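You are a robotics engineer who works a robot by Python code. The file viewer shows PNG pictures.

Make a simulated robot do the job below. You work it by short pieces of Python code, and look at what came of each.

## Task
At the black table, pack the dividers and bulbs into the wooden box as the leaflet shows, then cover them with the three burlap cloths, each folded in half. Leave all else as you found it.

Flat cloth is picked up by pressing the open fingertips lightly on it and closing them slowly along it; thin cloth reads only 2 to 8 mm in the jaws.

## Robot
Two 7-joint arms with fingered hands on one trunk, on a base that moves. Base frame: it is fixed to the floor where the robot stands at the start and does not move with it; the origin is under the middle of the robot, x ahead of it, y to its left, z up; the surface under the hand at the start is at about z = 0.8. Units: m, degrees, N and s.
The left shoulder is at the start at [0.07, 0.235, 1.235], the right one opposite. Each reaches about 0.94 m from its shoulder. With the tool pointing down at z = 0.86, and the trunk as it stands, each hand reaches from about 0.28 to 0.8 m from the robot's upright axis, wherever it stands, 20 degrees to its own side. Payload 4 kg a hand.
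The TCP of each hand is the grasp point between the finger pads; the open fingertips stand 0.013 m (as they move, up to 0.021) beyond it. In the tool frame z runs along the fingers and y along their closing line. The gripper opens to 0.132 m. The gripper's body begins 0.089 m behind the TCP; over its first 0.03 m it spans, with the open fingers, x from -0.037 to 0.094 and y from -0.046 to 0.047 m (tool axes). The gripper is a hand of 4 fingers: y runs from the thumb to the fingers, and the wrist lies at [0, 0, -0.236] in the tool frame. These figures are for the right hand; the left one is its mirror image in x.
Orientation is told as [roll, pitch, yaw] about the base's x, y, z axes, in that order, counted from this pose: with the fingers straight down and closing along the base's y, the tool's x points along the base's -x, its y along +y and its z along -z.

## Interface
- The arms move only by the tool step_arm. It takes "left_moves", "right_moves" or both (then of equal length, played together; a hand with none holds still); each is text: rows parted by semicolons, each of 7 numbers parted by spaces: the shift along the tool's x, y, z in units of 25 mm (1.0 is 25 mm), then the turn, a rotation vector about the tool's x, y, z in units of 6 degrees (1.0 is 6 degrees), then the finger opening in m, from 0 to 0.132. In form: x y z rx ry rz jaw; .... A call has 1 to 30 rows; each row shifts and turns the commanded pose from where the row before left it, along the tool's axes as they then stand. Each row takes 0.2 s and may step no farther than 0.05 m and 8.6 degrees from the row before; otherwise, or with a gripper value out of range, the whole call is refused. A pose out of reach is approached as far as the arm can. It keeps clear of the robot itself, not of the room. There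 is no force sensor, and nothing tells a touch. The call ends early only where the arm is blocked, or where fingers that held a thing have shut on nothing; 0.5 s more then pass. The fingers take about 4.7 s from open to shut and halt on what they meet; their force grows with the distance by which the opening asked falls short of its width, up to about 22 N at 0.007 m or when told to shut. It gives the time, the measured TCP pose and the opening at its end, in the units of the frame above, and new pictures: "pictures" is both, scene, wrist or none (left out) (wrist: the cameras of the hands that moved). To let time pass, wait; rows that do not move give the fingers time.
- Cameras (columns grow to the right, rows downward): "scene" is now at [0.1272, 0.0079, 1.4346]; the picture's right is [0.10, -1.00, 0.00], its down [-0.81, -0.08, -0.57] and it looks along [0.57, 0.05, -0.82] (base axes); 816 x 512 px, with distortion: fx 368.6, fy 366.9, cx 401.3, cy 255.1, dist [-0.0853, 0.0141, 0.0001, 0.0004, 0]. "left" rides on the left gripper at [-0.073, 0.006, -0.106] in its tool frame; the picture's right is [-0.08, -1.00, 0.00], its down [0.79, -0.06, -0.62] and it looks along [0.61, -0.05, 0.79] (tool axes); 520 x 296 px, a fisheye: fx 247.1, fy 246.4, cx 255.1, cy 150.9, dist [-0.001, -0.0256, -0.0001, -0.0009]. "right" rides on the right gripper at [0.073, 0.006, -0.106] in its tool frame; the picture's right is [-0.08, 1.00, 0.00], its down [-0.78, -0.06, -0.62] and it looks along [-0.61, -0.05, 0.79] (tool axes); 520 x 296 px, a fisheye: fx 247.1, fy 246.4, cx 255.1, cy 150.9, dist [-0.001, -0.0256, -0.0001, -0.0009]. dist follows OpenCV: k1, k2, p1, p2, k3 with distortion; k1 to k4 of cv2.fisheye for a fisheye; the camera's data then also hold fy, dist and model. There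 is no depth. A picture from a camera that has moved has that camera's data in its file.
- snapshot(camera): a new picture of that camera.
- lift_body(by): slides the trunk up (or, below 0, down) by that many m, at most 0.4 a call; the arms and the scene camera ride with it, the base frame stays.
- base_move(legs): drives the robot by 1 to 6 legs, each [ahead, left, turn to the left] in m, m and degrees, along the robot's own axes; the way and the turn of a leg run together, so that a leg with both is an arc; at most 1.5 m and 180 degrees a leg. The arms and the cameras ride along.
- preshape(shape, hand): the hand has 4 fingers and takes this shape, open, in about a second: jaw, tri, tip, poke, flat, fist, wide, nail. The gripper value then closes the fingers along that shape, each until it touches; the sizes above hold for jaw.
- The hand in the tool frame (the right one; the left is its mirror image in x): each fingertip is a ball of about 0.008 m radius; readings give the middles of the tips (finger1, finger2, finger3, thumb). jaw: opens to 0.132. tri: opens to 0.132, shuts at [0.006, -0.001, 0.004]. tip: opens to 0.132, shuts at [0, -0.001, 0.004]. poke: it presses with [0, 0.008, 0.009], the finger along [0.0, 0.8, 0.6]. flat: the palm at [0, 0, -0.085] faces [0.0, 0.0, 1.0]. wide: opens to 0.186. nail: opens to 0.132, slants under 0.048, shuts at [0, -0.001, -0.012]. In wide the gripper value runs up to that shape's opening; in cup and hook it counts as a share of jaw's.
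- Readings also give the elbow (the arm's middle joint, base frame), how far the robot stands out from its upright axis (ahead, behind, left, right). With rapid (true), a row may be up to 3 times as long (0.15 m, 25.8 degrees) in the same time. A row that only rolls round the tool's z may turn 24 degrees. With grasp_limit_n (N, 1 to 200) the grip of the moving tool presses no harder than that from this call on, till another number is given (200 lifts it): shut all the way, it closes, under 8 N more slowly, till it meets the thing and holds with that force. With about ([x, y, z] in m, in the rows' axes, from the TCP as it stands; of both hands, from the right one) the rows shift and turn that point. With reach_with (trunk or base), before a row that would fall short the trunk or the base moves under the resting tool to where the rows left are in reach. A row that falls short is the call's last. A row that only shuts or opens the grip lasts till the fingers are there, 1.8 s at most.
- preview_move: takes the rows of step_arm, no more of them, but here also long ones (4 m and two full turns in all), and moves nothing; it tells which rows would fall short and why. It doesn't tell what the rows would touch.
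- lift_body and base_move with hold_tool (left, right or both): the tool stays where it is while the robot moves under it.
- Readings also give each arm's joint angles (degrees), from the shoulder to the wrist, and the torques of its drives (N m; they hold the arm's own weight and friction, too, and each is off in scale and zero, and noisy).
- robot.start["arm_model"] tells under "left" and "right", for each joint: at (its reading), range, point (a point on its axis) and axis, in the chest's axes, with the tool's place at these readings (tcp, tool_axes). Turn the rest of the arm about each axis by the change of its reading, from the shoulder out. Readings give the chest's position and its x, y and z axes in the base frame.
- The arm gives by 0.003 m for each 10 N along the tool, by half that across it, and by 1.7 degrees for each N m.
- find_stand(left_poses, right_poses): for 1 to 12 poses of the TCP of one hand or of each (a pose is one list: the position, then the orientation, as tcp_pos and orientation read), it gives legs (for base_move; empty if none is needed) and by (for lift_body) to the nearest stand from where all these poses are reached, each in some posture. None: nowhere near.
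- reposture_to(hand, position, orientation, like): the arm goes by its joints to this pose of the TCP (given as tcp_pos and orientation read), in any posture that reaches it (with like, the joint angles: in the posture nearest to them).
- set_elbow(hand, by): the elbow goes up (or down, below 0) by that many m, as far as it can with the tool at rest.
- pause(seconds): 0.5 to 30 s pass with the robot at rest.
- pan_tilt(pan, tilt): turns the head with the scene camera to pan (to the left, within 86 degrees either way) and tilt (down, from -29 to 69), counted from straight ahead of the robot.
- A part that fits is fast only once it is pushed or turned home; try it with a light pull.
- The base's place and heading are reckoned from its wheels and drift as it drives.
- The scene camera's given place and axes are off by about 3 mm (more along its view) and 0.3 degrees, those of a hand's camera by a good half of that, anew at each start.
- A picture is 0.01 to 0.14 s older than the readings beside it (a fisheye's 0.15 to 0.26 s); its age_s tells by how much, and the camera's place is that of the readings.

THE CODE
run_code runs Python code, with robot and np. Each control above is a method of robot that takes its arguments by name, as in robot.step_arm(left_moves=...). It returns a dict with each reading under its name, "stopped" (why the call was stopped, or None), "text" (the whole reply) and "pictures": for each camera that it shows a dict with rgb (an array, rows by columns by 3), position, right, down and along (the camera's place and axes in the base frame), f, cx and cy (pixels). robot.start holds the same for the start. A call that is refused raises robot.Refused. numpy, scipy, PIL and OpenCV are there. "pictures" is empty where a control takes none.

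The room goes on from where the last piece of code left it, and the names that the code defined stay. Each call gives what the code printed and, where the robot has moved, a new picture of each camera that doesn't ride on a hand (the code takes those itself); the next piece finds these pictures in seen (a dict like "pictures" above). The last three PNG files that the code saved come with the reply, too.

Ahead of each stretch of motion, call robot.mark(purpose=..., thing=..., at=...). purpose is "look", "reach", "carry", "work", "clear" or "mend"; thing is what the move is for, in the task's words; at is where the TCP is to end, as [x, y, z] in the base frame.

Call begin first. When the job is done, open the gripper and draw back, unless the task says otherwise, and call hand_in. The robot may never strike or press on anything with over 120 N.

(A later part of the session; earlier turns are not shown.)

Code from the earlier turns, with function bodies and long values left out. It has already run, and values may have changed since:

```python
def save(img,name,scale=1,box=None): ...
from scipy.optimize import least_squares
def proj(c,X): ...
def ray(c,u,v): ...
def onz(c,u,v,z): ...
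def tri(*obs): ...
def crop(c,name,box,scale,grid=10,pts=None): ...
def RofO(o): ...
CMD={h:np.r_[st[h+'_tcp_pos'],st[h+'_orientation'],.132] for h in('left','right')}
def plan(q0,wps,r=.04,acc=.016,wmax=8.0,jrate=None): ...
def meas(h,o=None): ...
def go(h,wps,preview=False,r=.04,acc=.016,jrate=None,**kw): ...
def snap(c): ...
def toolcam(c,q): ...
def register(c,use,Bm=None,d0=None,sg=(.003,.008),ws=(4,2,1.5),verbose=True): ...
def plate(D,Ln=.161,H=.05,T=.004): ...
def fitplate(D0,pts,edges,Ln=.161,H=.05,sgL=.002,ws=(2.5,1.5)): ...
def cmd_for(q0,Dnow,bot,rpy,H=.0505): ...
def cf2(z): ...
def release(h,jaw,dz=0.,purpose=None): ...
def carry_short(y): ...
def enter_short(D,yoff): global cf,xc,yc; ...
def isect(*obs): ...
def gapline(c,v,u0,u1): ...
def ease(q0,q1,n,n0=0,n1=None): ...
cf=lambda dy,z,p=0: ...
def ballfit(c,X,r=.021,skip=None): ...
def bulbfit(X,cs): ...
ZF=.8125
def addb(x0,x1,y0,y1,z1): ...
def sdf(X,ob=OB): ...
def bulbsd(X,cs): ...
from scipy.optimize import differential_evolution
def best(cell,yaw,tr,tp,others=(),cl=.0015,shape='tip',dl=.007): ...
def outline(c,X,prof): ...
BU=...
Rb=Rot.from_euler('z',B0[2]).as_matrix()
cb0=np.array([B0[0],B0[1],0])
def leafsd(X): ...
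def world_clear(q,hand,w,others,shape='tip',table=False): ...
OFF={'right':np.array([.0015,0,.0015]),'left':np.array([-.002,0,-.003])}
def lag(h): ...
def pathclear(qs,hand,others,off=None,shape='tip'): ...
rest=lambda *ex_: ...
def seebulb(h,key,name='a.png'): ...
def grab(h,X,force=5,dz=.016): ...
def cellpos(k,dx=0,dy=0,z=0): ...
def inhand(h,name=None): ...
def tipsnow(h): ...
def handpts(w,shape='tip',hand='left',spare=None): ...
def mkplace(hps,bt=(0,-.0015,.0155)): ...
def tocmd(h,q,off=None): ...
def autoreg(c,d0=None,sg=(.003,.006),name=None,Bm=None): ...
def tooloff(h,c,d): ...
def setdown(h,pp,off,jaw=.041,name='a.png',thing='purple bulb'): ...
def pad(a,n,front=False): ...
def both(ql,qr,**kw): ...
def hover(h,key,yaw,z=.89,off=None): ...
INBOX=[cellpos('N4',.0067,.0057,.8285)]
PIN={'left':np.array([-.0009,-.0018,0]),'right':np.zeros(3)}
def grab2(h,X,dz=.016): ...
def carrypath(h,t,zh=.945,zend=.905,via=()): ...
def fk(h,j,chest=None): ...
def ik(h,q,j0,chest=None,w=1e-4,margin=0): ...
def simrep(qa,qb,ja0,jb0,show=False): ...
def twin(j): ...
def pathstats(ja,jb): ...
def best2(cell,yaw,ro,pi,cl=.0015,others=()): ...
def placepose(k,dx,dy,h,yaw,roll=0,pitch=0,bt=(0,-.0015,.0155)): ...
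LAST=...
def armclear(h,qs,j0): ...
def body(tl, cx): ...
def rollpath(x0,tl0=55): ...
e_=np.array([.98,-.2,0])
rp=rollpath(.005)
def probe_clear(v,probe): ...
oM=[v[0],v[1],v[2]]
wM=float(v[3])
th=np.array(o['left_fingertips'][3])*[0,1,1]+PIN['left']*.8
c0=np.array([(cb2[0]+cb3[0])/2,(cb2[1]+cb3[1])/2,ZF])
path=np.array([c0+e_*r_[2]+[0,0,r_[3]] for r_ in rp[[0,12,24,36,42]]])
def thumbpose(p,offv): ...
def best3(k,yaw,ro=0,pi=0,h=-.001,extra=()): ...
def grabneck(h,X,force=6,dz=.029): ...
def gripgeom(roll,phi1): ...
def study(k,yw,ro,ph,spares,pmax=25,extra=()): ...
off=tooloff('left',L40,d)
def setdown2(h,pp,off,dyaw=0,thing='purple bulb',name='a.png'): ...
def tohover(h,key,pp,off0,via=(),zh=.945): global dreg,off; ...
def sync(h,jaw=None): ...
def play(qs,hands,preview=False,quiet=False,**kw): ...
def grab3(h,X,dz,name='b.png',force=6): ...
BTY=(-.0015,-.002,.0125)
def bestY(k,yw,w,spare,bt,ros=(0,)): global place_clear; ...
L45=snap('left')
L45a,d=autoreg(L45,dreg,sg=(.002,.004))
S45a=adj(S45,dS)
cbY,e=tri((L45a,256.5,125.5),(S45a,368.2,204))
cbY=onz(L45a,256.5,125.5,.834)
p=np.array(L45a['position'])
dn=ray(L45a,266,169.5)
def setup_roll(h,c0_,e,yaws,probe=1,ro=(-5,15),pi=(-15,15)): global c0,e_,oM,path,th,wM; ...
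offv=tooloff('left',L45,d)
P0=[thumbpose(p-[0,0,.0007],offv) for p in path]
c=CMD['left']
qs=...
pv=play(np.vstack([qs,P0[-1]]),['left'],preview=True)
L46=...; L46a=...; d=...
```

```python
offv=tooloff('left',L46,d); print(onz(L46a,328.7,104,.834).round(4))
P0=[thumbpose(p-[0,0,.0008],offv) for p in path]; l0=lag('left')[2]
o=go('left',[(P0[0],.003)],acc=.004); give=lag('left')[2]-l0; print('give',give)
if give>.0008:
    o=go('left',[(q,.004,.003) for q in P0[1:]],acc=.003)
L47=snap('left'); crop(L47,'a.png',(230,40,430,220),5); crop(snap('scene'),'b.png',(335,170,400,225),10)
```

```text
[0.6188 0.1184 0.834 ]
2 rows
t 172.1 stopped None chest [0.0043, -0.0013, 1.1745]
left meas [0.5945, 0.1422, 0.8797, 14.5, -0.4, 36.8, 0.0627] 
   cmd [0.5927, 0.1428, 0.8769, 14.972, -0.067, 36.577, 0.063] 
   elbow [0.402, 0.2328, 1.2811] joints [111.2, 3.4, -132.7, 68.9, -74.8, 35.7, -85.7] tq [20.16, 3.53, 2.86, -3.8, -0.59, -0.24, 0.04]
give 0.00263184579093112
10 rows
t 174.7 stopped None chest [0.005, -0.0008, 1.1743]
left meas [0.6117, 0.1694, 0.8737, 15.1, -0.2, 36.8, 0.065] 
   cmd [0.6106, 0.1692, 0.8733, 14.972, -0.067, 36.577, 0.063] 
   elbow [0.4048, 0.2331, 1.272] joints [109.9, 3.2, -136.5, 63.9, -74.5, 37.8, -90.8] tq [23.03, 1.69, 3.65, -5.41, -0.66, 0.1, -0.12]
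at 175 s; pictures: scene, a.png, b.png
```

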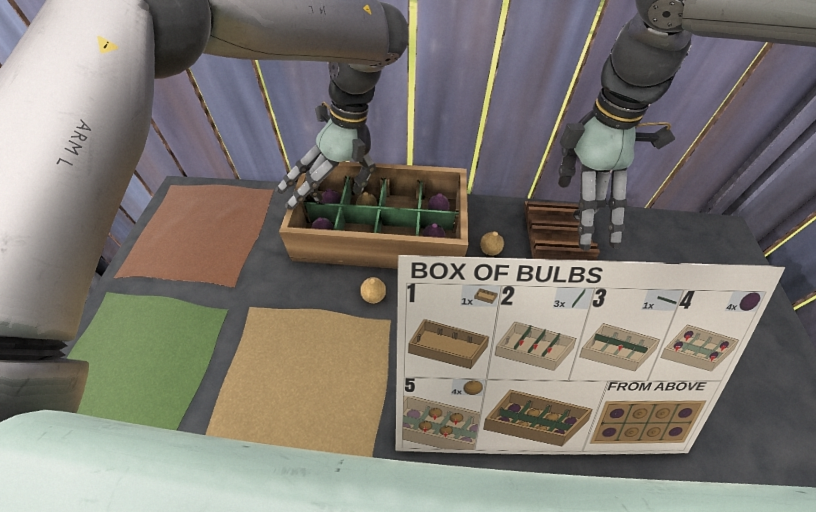

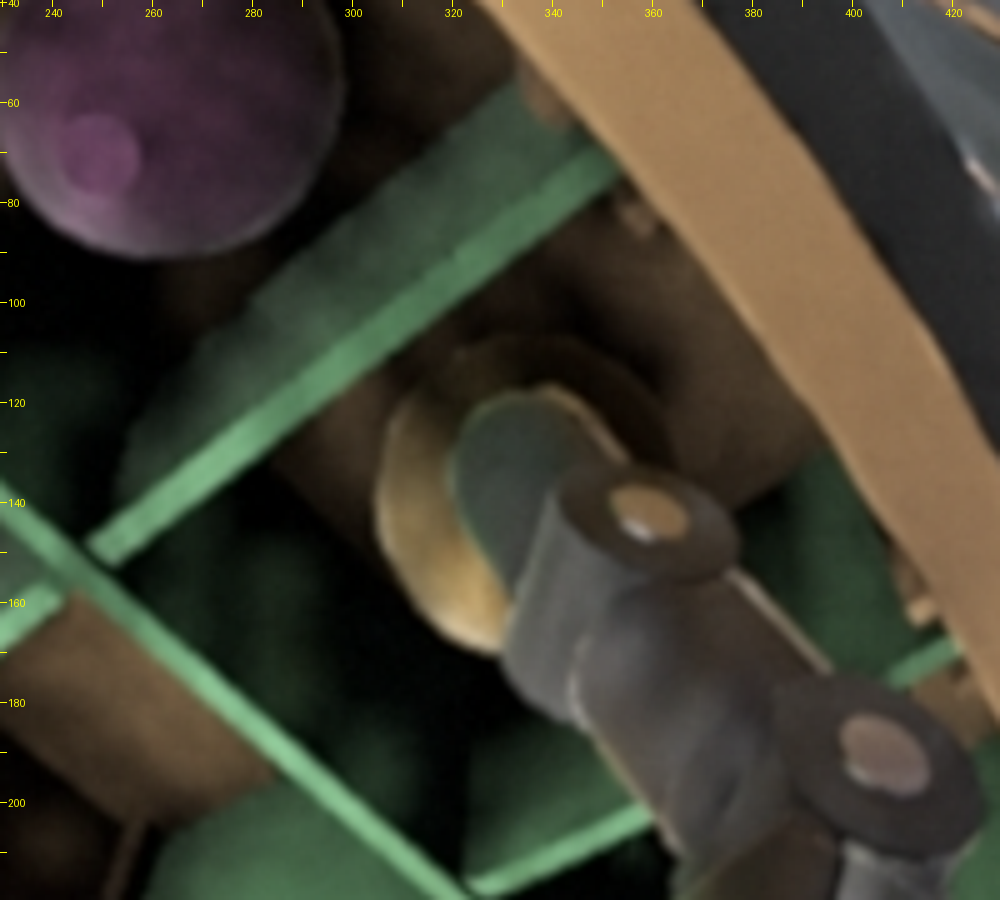

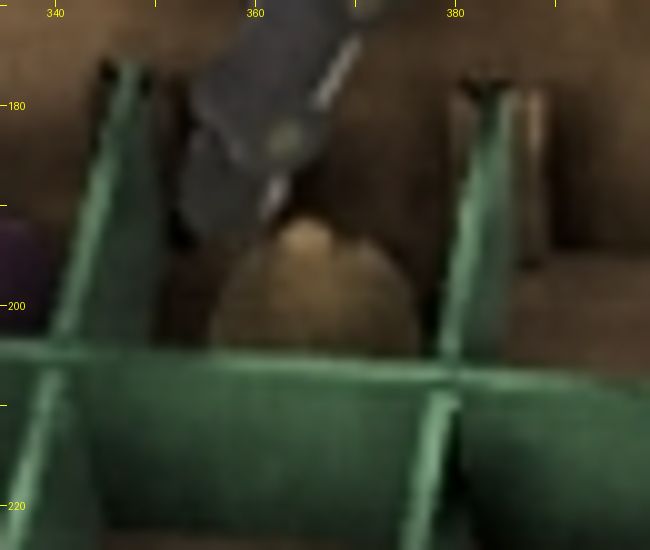

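```python
import inspect
save(snap('left')['rgb'],'a.png',2); save(snap('scene')['rgb'],'b.png',2)
```

```text
at 175 s; pictures: a.png, b.png
```

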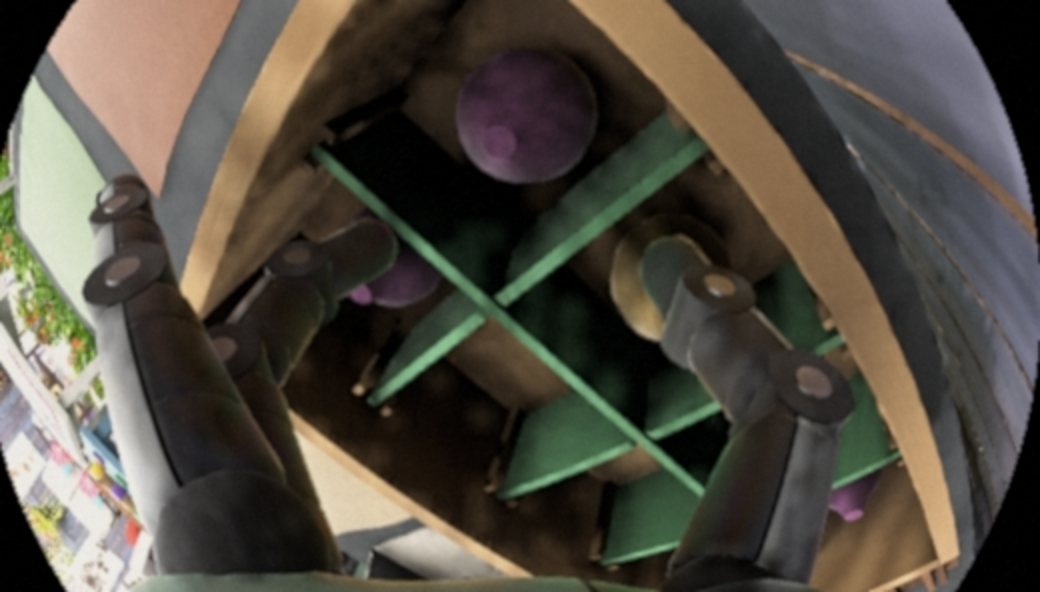

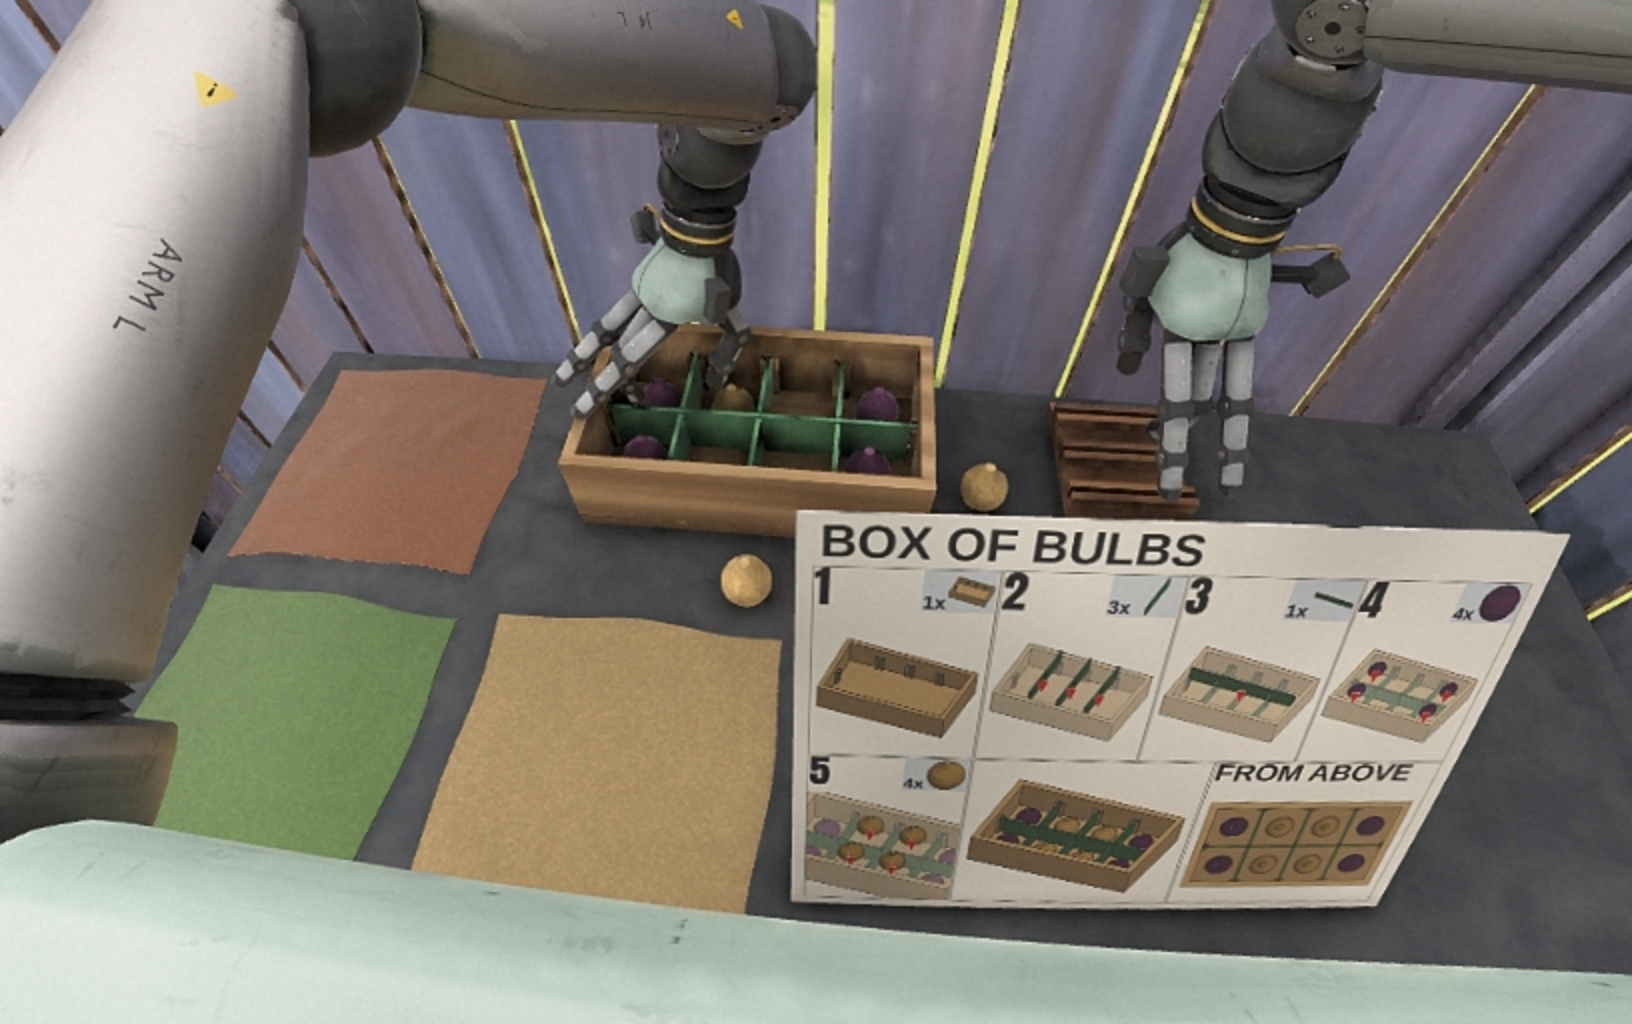

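```python
INBOX.append(np.array([.628,.133,.8285])); del BU['Y1']
h='left'; c=CMD[h].copy()
OFF['left']=np.array([-.001,.004,-.002])
hv=hover(h,'Y2',12,z=.885)
q1=c.copy(); q1[:3]+=[.002,.003,.014]
q2=q1.copy(); q2[2]=.945; q2[3]=8
qs=plan(c,[(q1,.008,.004),(q2,.025,.03),(np.r_[hv[:2],.945,hv[3:]],.04,.03),(hv,.02)],acc=.012)
print(len(qs),pathclear(qs[4:],h,rest()+INBOX[:4]))
fin=hv.copy(); fin[2]=.83
print(pathclear(plan(hv,[(fin,.01)]),h,rest('Y2')+INBOX))
print(play(np.vstack([qs,plan(hv,[(fin,.02)])]),[h],preview=True)['text'][:400])
print(armclear(h,qs,LAST['left_joint angles']))
print(bestY('N2',(-60,-20),.035,1.2,BTY))
```

```text
13 (35, 8, 9)
(16, 6, 7)
18 rows; every row is in reach
left fingertips at the last pose, as now bent (base frame): [[0.438, 0.188, 0.842], [0.429, 0.121, 0.825], [0.393, 0.179, 0.842], [0.446, 0.041, 0.826]]
every row is in reach
left fingertips at the last pose, as now bent (base frame): [[0.438, 0.188, 0.842], [0.429, 0.121, 0.825], [0.393, 0.179, 0.842], [0.446, 0.041, 0.826]]
(np.float64(0.045), array([ 106.,   26., -105.,  118.,  -77.,   10.,  -77.]))
N2 [[-0.0011, -0.0026, 0.0261, -37.0]]
[-0.0011, -0.0026, 0.0261, -37.0]
at 175 s; pictures: scene
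```

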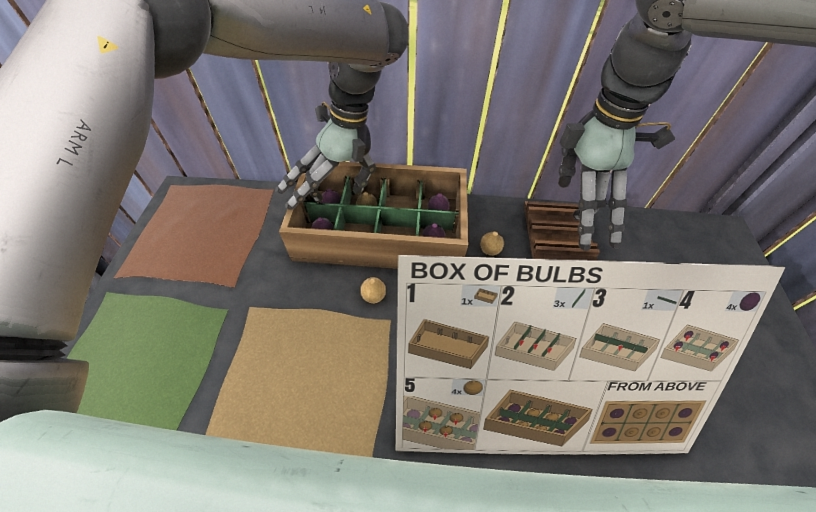

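```python
robot.mark(purpose='reach',thing='yellow bulb',at=[.437,.087,.83])
o=play(qs,[h]); Xz,Xr,c=seebulb(h,'Y2'); cs=snap('scene'); crop(cs,'b.png',(260,140,520,320),4,grid=0)
```

```text
13 rows
t 177.7 stopped None chest [0.0045, -0.0005, 1.174]
left meas [0.4367, 0.0832, 0.8842, 0.1, -0.1, 12.3, 0.0549] 
   cmd [0.4366, 0.0823, 0.885, 0.0, 0.0, 12.0, 0.054] 
   elbow [0.3732, 0.339, 1.313] joints [117.2, 21.8, -117.7, 119.3, -63.4, 13.7, -73.1] tq [17.03, 2.28, 6.67, -1.47, 0.09, 0.02, -0.12]
Y2 told frame: on plane [0.4379 0.0834 0.8195] by size [0.4377 0.0833 0.8188] prior [0.4377 0.0825 0.8195]
at 178 s; pictures: scene, a.png, b.png
```

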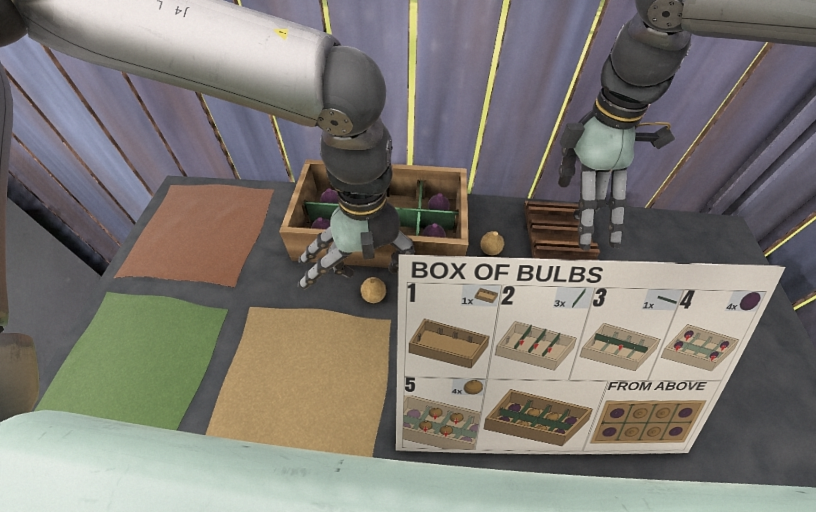

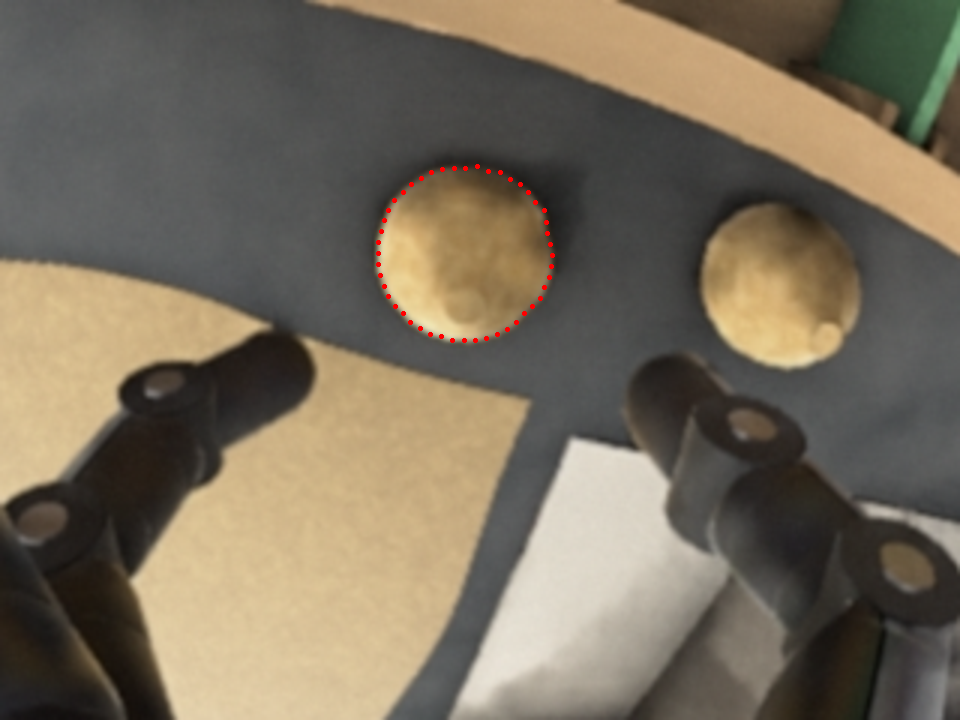

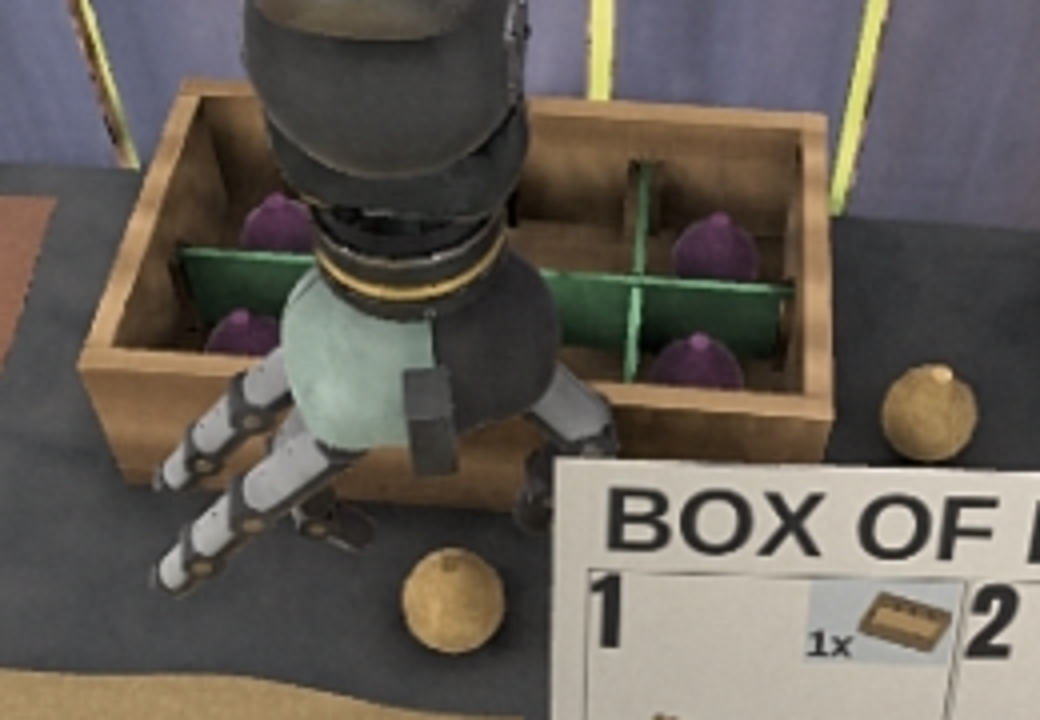

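```python
X=np.array([.4380,.0833,.8192]); dz=.012
R=RofO(CMD[h][3:6]); t=X-R@PIN[h]+[0,0,dz]-lag(h); c=CMD[h]; g=np.r_[t,c[3:6],.050]
o=play(plan(c,[(np.r_[t[:2],t[2]+.03,c[3:6],.053],.02),(g,.012)],r=.01,jrate=.0056),[h])
c,Xs,X0=inhand(h,'a.png')
T=toolcam(c,meas(h)); print(proj(T,[Xs]), proj(T,[[PIN[h][0],PIN[h][1],.012]]))
Xz,Xr,c=seebulb(h,'Y2','b.png')
```

```text
5 rows
t 179.2 stopped None chest [0.0047, -0.0004, 1.1737]
left meas [0.437, 0.0843, 0.8313, 0.0, -0.1, 12.3, 0.0501] 
   cmd [0.4366, 0.0839, 0.832, 0.0, 0.0, 12.0, 0.05] 
   elbow [0.3878, 0.33, 1.2831] joints [111.7, 20.2, -121.8, 117.4, -59.9, 7.4, -74.1] tq [17.42, 2.07, 5.85, -1.45, -0.01, 0.0, -0.12]
bulb in tool: by size [-0.0018 -0.002   0.0095] on x=0 [ 0.     -0.0022  0.0124]
[[257.5341454 121.7136449]] [[257.02429782 120.66684495]]
Y2 told frame: on plane [0.4377 0.0823 0.8195] by size [0.4388 0.0826 0.8214] prior [0.4377 0.0825 0.8195]
at 179 s; pictures: scene, a.png, b.png
```

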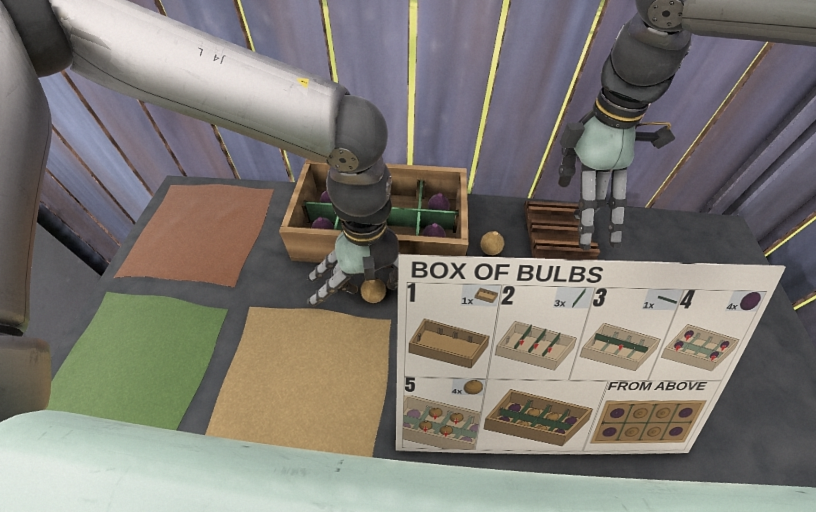

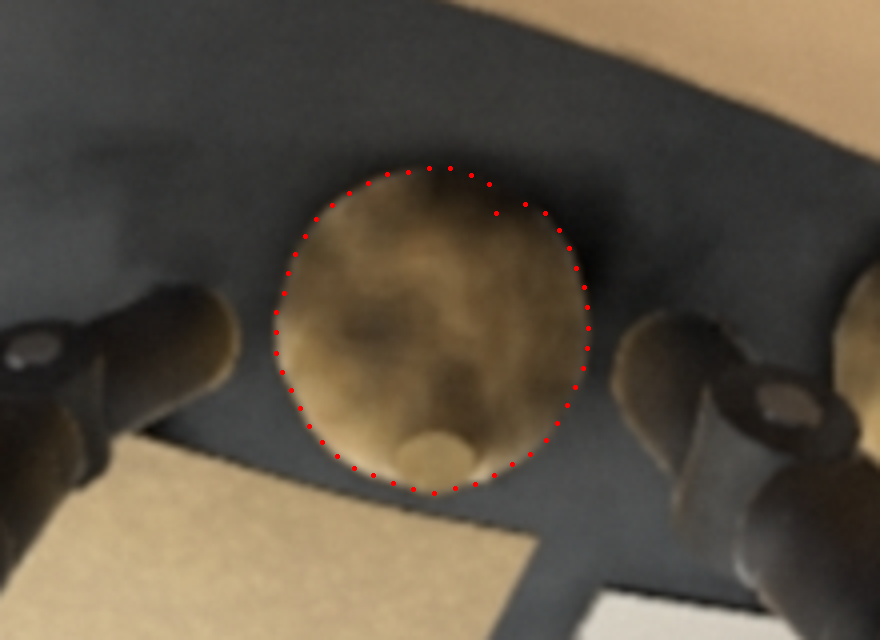

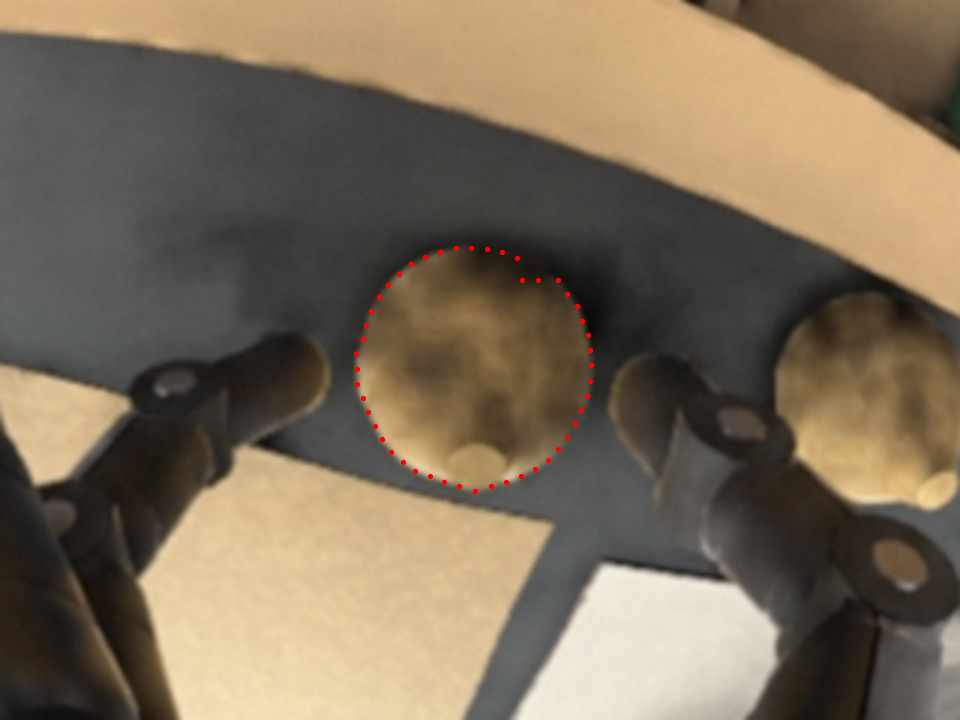

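```python
g2=CMD[h].copy(); g2[6]=.027; g2[0]+=.0003
o=play([g2],[h],grasp_limit_n=6); print(o[h+'_fingertips'])
c,Xs,X0=inhand(h,'a.png'); T=toolcam(c,meas(h)); print(proj(T,[Xs]))
```

```text
1 rows
t 180.5 stopped None chest [0.0046, -0.0004, 1.1737]
left meas [0.4369, 0.0848, 0.8315, 0.0, -0.1, 12.3, 0.0347] 
   cmd [0.4369, 0.0839, 0.832, 0.0, 0.0, 12.0, 0.027] 
   elbow [0.3869, 0.3311, 1.283] joints [111.8, 20.3, -121.8, 117.5, -59.9, 7.4, -74.2] tq [17.38, 1.67, 6.84, -1.54, 0.04, 0.05, -0.17]
[[-0.023, 0.0865, 0.0004], [-0.0001, 0.0244, 0.0049], [0.0229, 0.0883, -0.001], [0.0001, -0.027, 0.0034]]
bulb in tool: by size [-0.0017 -0.0015  0.0087] on x=0 [ 0.     -0.0017  0.0115]
[[256.62456644 122.43083742]]
at 180 s; pictures: scene, a.png
```

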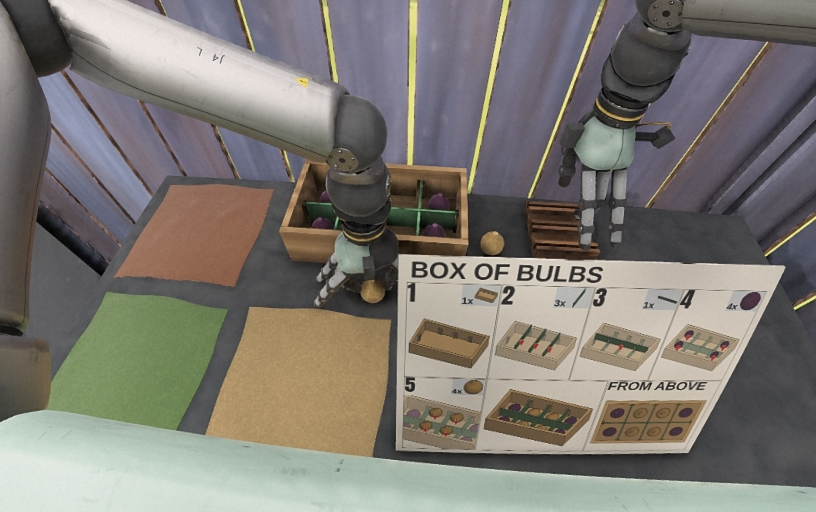

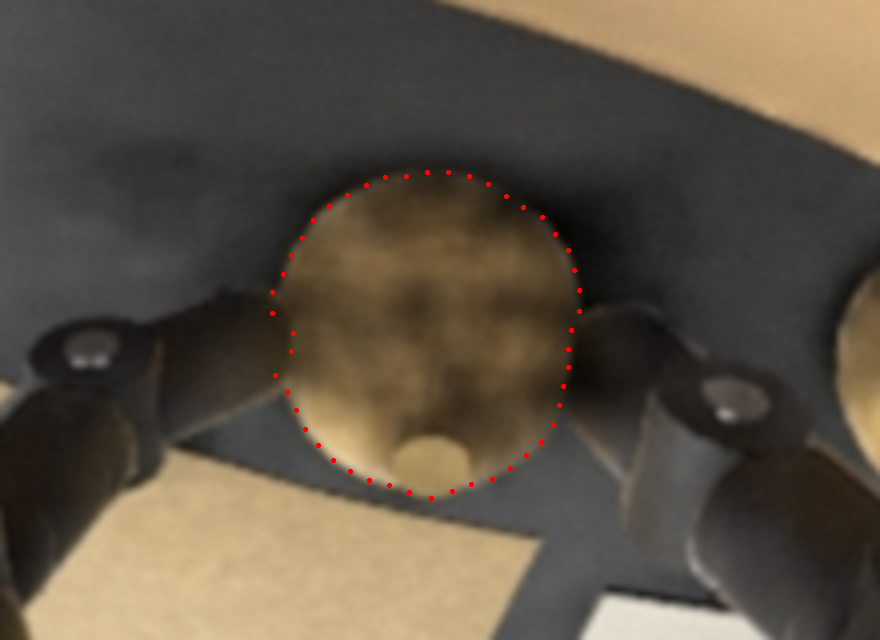

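```python
BT=(-.0005,-.0017,.012)
r_=bestY('N2',(-60,-20),.035,1.2,BT,ros=(0,-6,6))
pp=placepose('N2',*r_,bt=BT); print(pp.round(4))
tohover(h,'Y2',pp,np.array([-.001,.004,-.002]))
c,Xs,X0=inhand(h,'b.png'); T=toolcam(c,meas(h)); print(proj(T,[Xs]))
```

```text
N2 [[-0.0005, -0.0017, 0.0266, -36.0], [0.0034, -0.0032, 0.0306, -35.0], [0.0032, 0.0013, 0.0253, -38.0]]
[  0.5472   0.1291   0.8671   0.       0.     -35.7881   0.    ]
(18, 14, 15)
16 rows; every row is in reach
left fingertips at the last pose, as now bent (base frame): [[0.618, 0.182, 0.869], [0.563, 0.144, 0.864], [0.582, 0.211, 0.87], [0.533, 0.103, 0.866]]
15 rows
t 183.8 stopped None chest [0.0049, -0.0003, 1.1742]
left meas [0.5487, 0.1248, 0.905, 0.3, -0.1, -35.5, 0.0347] 
   cmd [0.5482, 0.1243, 0.905, 0.0, 0.0, -35.7881, 0.027] 
   elbow [0.367, 0.3281, 1.3332] joints [121.4, 19.5, -128.6, 98.9, -58.9, 24.6, -139.3] tq [19.63, 2.03, 6.13, -4.19, 0.03, -0.1, -0.15]
reg [-0.0014  0.007   0.0004 -0.0004 -0.0073  0.0106] [('iF', 9, -0.0), ('iL', 21, 0.1), ('iN', 57, -0.0), ('iR', 6, -0.1), ('oF', 9, -0.0), ('oL', 18, -0.2), ('oN', 55, 0.1), ('oR', 6, 0.1)]
[-0.001   0.0063 -0.0001] [[-0.0231, 0.0892, -0.0014], [-0.0001, 0.0244, 0.0049], [0.0228, 0.0855, 0.0012], [0.0001, -0.027, 0.0034]]
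bulb in tool: by size [ 0.0002 -0.0021  0.0121] on x=0 [ 0.     -0.0021  0.0118]
[[257.06761896 123.66715575]]
at 184 s; pictures: scene, a.png, b.png
```

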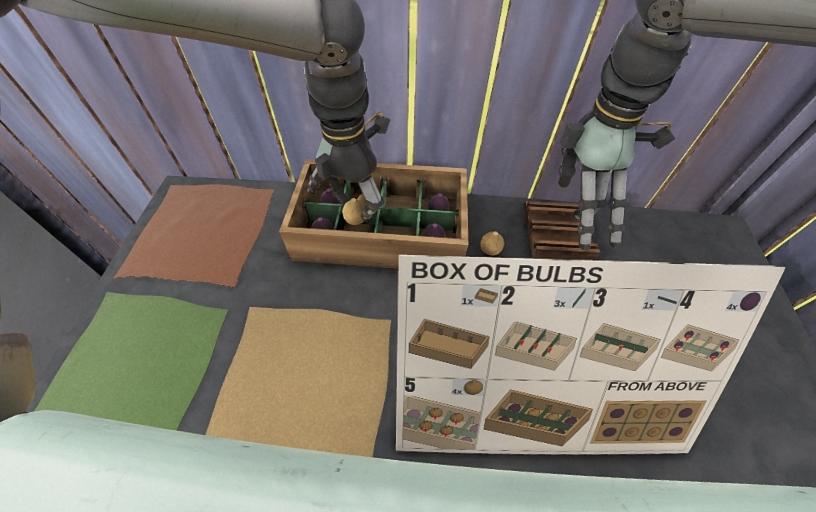

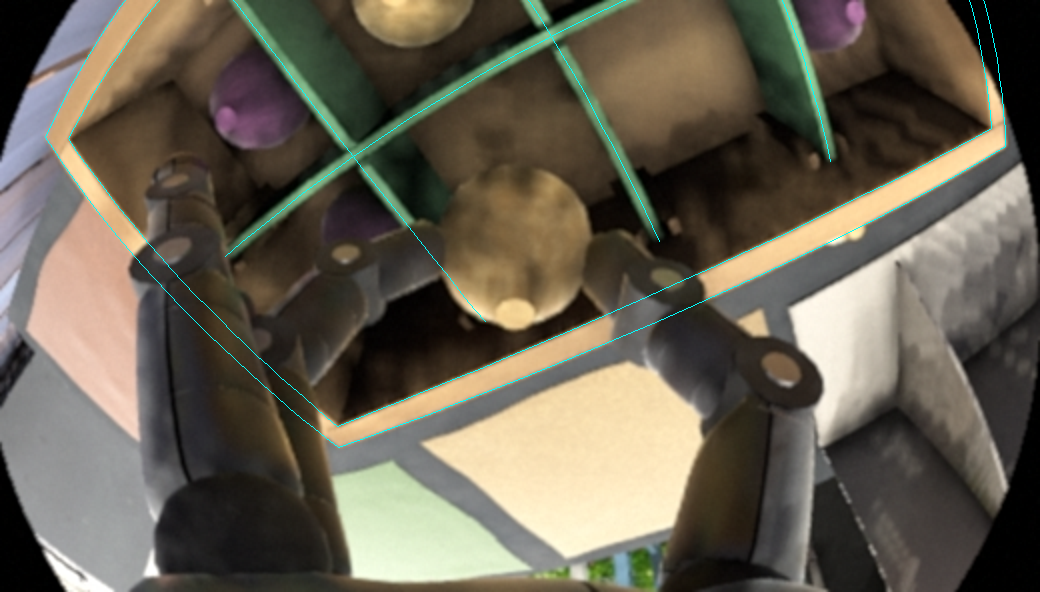

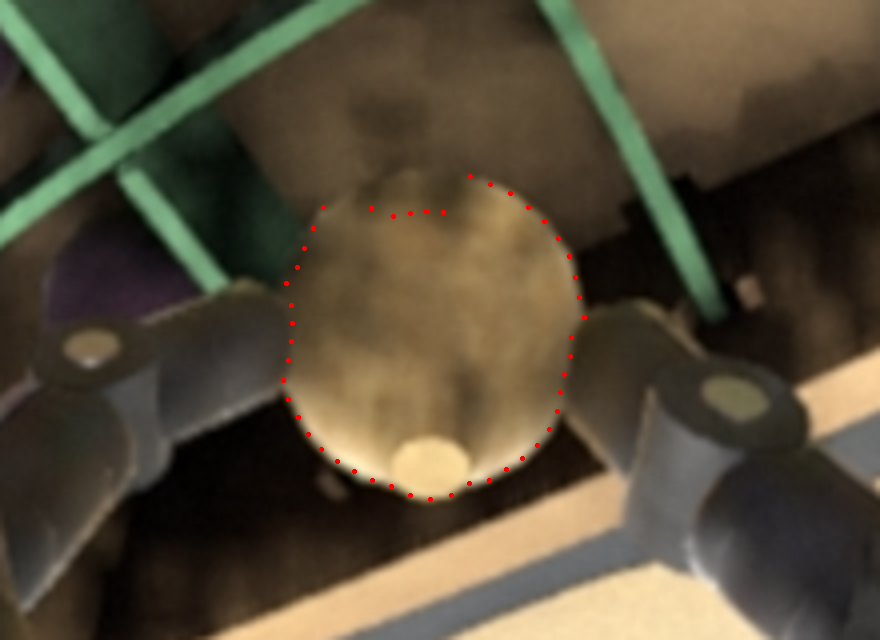

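```python
R=RofO(pp[3:6])
o=setdown2(h,pp,off+R@PIN[h]*.8,dyaw=np.degrees(dreg[5])+.3,thing='yellow bulb')
```

```text
6 rows
t 185.3 stopped None chest [0.0048, -0.0003, 1.1737]
left meas [0.5484, 0.1246, 0.8672, 0.2, -0.1, -36.5, 0.0347] 
   cmd [0.5481, 0.1239, 0.8672, 0.0, 0.0, -36.6979, 0.027] 
   elbow [0.379, 0.3298, 1.3039] joints [116.1, 19.8, -127.7, 97.9, -58.9, 20.1, -140.9] tq [19.98, 1.45, 6.17, -2.97, 0.15, -0.06, -0.23]
2 rows
t 186.5 stopped None chest [0.0048, -0.0003, 1.1737]
left meas [0.5483, 0.1245, 0.8672, 0.2, -0.1, -36.5, 0.0396] 
   cmd [0.5481, 0.1239, 0.8672, 0.0, 0.0, -36.6979, 0.0407] 
   elbow [0.379, 0.3298, 1.3039] joints [116.1, 19.8, -127.7, 97.9, -58.9, 20.1, -140.9] tq [20.39, 1.3, 6.51, -3.5, 0.07, -0.04, -0.06]
[[-0.0239, 0.0882, -0.0003], [0.0003, 0.0269, 0.0053], [0.0229, 0.0868, 0.0007], [0.0003, -0.0287, 0.0035]]
at 187 s; pictures: scene, a.png
```

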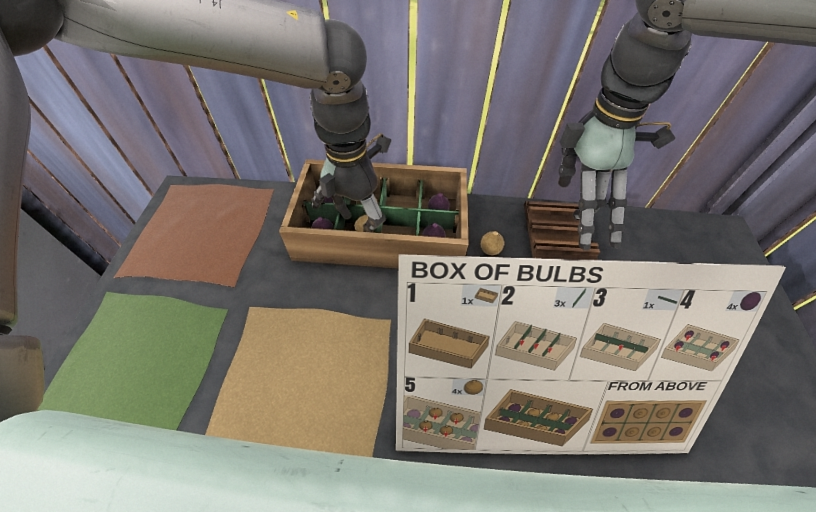

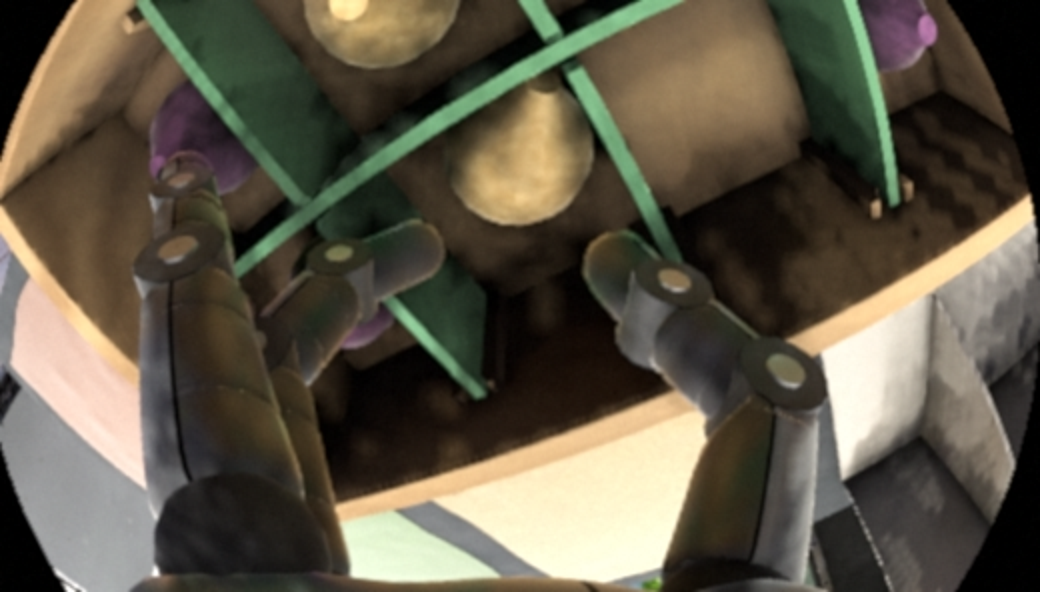

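```python
c=snap(h); ca,dreg=autoreg(c,dreg,sg=(.003,.006),name='b.png'); off=tooloff(h,c,dreg); print(off)
crop(c,'a.png',(200,10,330,130),7,grid=10)
print(rp[[0,6,12,18,24,30,36,42]].round(4)); print(len(rp))
```

```text
reg [-0.0008  0.0082 -0.0028 -0.0007 -0.0041  0.0128] [('iL', 27, 0.1), ('iN', 48, -0.0), ('oL', 25, -0.2), ('oN', 48, -0.0)]
[-0.00087631  0.0073659  -0.00310193]
[[ 5.50000e+01  0.00000e+00  5.00000e-03  5.03000e-02  0.00000e+00]
 [ 4.90000e+01 -2.30000e-03  4.00000e-04  5.08000e-02  8.48170e+00]
 [ 4.30000e+01 -4.60000e-03 -4.20000e-03  5.10000e-02  1.01375e+01]
 [ 3.70000e+01 -6.80000e-03 -8.80000e-03  5.10000e-02  1.37734e+01]
 [ 3.10000e+01 -9.10000e-03 -1.34000e-02  5.05000e-02  1.25246e+01]
 [ 2.50000e+01 -1.13000e-02 -1.80000e-02  4.97000e-02  1.60956e+01]
 [ 1.90000e+01 -1.34000e-02 -2.25000e-02  4.84000e-02  1.48024e+01]
 [ 1.30000e+01 -1.55000e-02 -2.68000e-02  4.67000e-02  1.34937e+01]]
56
at 187 s; pictures: b.png, a.png
```

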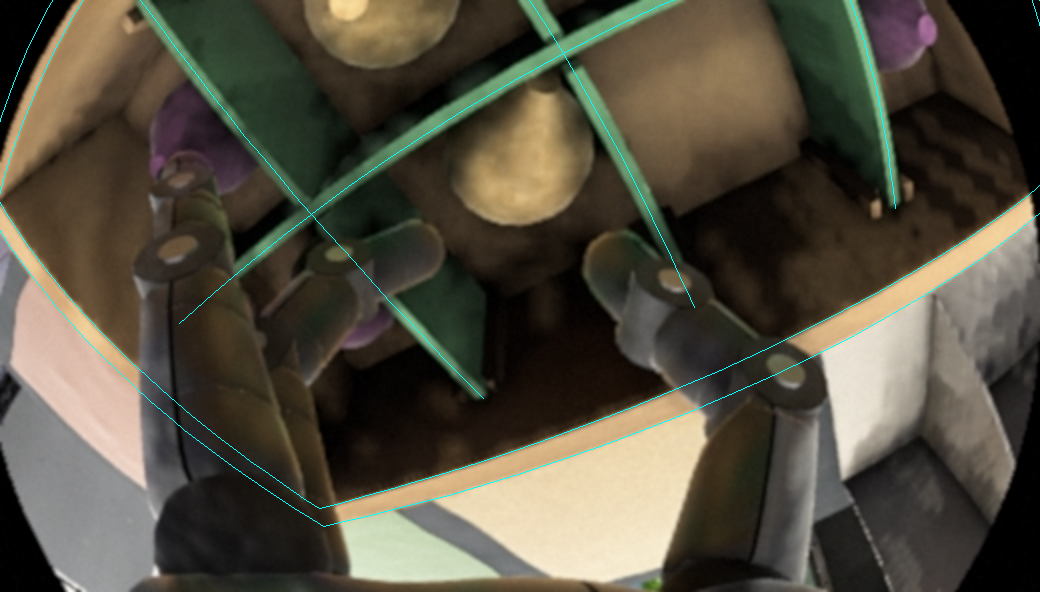

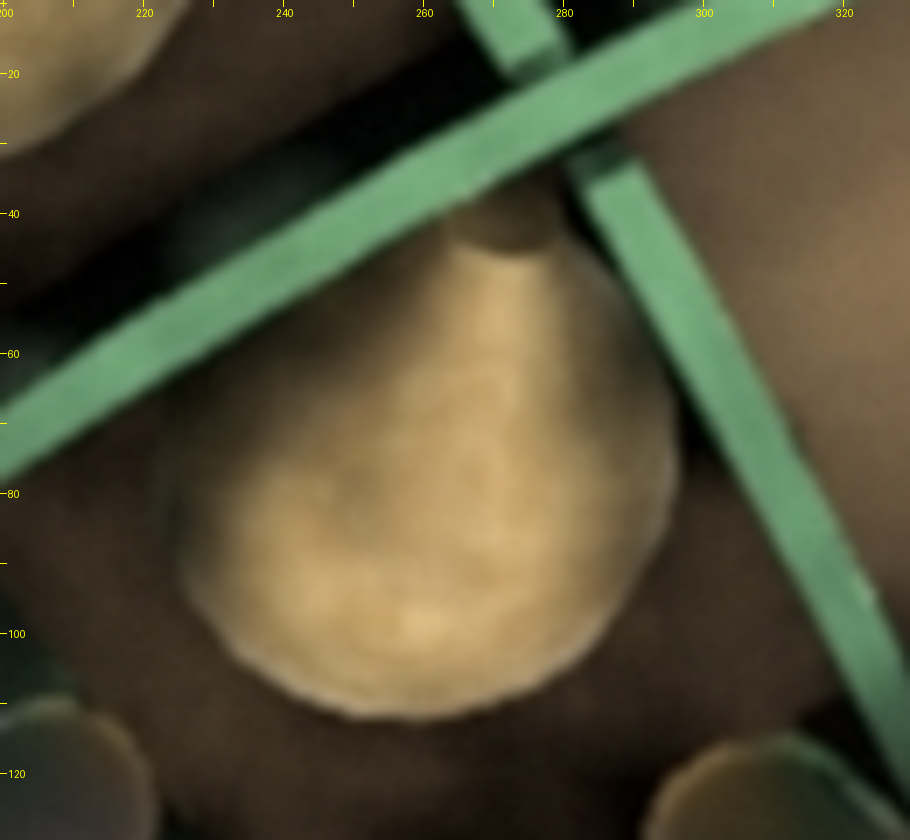

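```python
pts=np.array([(296,72),(294,86),(287,98),(276,107),(258,112),(243,109),(231,100),(225,90),(223,78),(292,57)],float)
dirs=np.array([ray(ca,*p) for p in pts]) if len(inspect.signature(ray).parameters)==3 else None
```

```text
at 187 s; pictures: none, as the robot has not moved
```

```python
dirs=np.array([ray(ca,*p) for p in pts]); d0=ray(ca,259.5,75)
f=lambda x:np.arccos(dirs@ray(ca,x[0],x[1]))-x[2]
x=least_squares(f,[259.5,75,.15]).x; print(x,.0218/np.sin(x[2]))
cB=onz(ca,x[0],x[1],ZF+.0205); print('centre',cB.round(4),np.array(ca['position'])+ray(ca,x[0],x[1])*.0218/np.sin(x[2]))
for z in (.845,.85,.855,.86):
    p=onz(ca,272,39.5,z); print(z,p.round(4),np.linalg.norm(p-cB).round(4),np.degrees(np.arctan2(np.linalg.norm((p-cB)[:2]),(p-cB)[2])).round(0),np.degrees(np.arctan2(*(p-cB)[1::-1])).round(0))
print(cb0,cellpos('N2'))
cs=snap('scene'); crop(cs,'a.png',(320,180,420,260),10,grid=10)
```

```text
[2.58912137e+02 7.51775887e+01 1.48015706e-01] 0.14782083552547895
centre [0.5645 0.1179 0.833 ] [0.5644655  0.11791497 0.83278653]
0.845 [0.5821 0.0997 0.845 ] 0.028 65.0 -46.0
0.85 [0.5832 0.0995 0.85  ] 0.0312 57.0 -45.0
0.855 [0.5843 0.0992 0.855 ] 0.035 51.0 -43.0
0.86 [0.5853 0.0989 0.86  ] 0.039 46.0 -42.0
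[0.58929115 0.09230862 0.        ] [0.54715462 0.12915306 0.        ]
at 187 s; pictures: a.png
```

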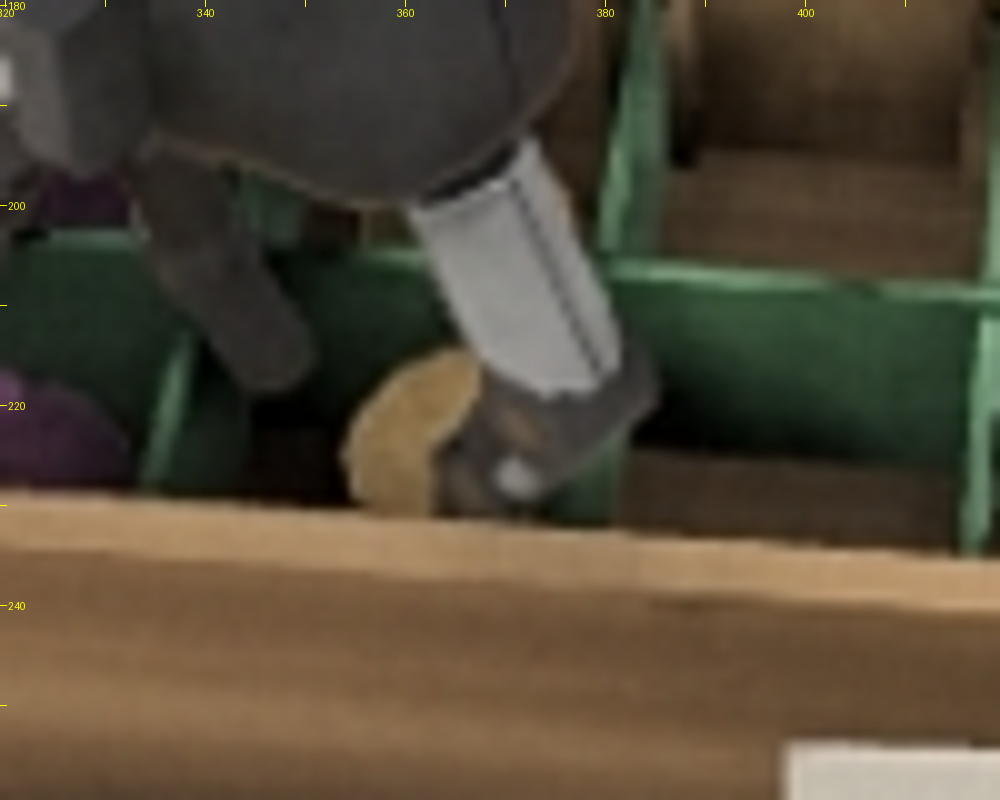

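```python
for pr,yr in((1,(-60,20)),(0,(-60,20))):
    setup_roll(h,(.5645,.118),(1,-1),yr,probe=pr,ro=(-15,15))
```

```text
[ 12.904   0.044 -38.866   0.069] 0.0081 [[0.568, 0.1145, 0.8628], [0.5616, 0.1209, 0.8635], [0.555, 0.1275, 0.863], [0.5486, 0.1339, 0.8609], [0.5455, 0.137, 0.8592]]
[-0.12  -0.443 -7.342  0.047] 0.0079 [[0.568, 0.1145, 0.8628], [0.5616, 0.1209, 0.8635], [0.555, 0.1275, 0.863], [0.5486, 0.1339, 0.8609], [0.5455, 0.137, 0.8592]]
at 187 s; pictures: none, as the robot has not moved
```

```python
setup_roll(h,(.5645,.118),(1,-1),(-60,20),probe=1,ro=(-15,15))
offv=np.array([-.001,.007,-.002])
qA=thumbpose(path[0]+[0,0,.012],offv); c=CMD[h].copy()
qm=(c+qA)/2; qm[2]=max(c[2],qA[2])+.018; qm[6]=.05
q1=c.copy(); q1[2]+=.012
qs=plan(c,[(q1,.012,.005),(qm,.015,.015),(qA,.012)],acc=.008,jrate=.0056)
print(qA.round(4),len(qs))
def wc(q,others,offv):
    P,Rr,I=handpts(q[6],'tip',h,spare=0 if q[6]>.045 else 1); X=q[:3]+offv+lag(h)+P@RofO(q[3:6]).T
    return (np.minimum(sdf((X-cb0)@Rb),bulbsd(X,others))-Rr).min().round(4)
print([wc(q,INBOX,offv) for q in qs])
print(play(np.vstack([qs,[thumbpose(p,offv) for p in path]]),[h],preview=True)['text'][:200])
```

```text
[ 12.904   0.044 -38.866   0.069] 0.0081 [[0.568, 0.1145, 0.8628], [0.5616, 0.1209, 0.8635], [0.555, 0.1275, 0.863], [0.5486, 0.1339, 0.8609], [0.5455, 0.137, 0.8592]]
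[  0.5956   0.1411   0.8903  12.904    0.044  -38.866    0.069 ] 9
[np.float64(-0.0001), np.float64(0.0054), np.float64(0.0142), np.float64(0.0226), np.float64(0.0273), np.float64(0.0243), np.float64(0.0201), np.float64(0.0151), np.float64(0.0125)]
14 rows; every row is in reach
left fingertips at the last pose, as now bent (base frame): [[0.645, 0.217, 0.894], [0.591, 0.186, 0.876], [0.608, 0.244, 0.893], [0.556, 0.143, 0.864]]
every row is in reach
left fingertips at the last pose, as now bent (base frame): [[0.645, 0.217, 0.894], [0.591, 0.186, 0.876], [0.608, 0.244, 0.893], [0.556, 0.143, 0.864]]
at 187 s; pictures: scene
```

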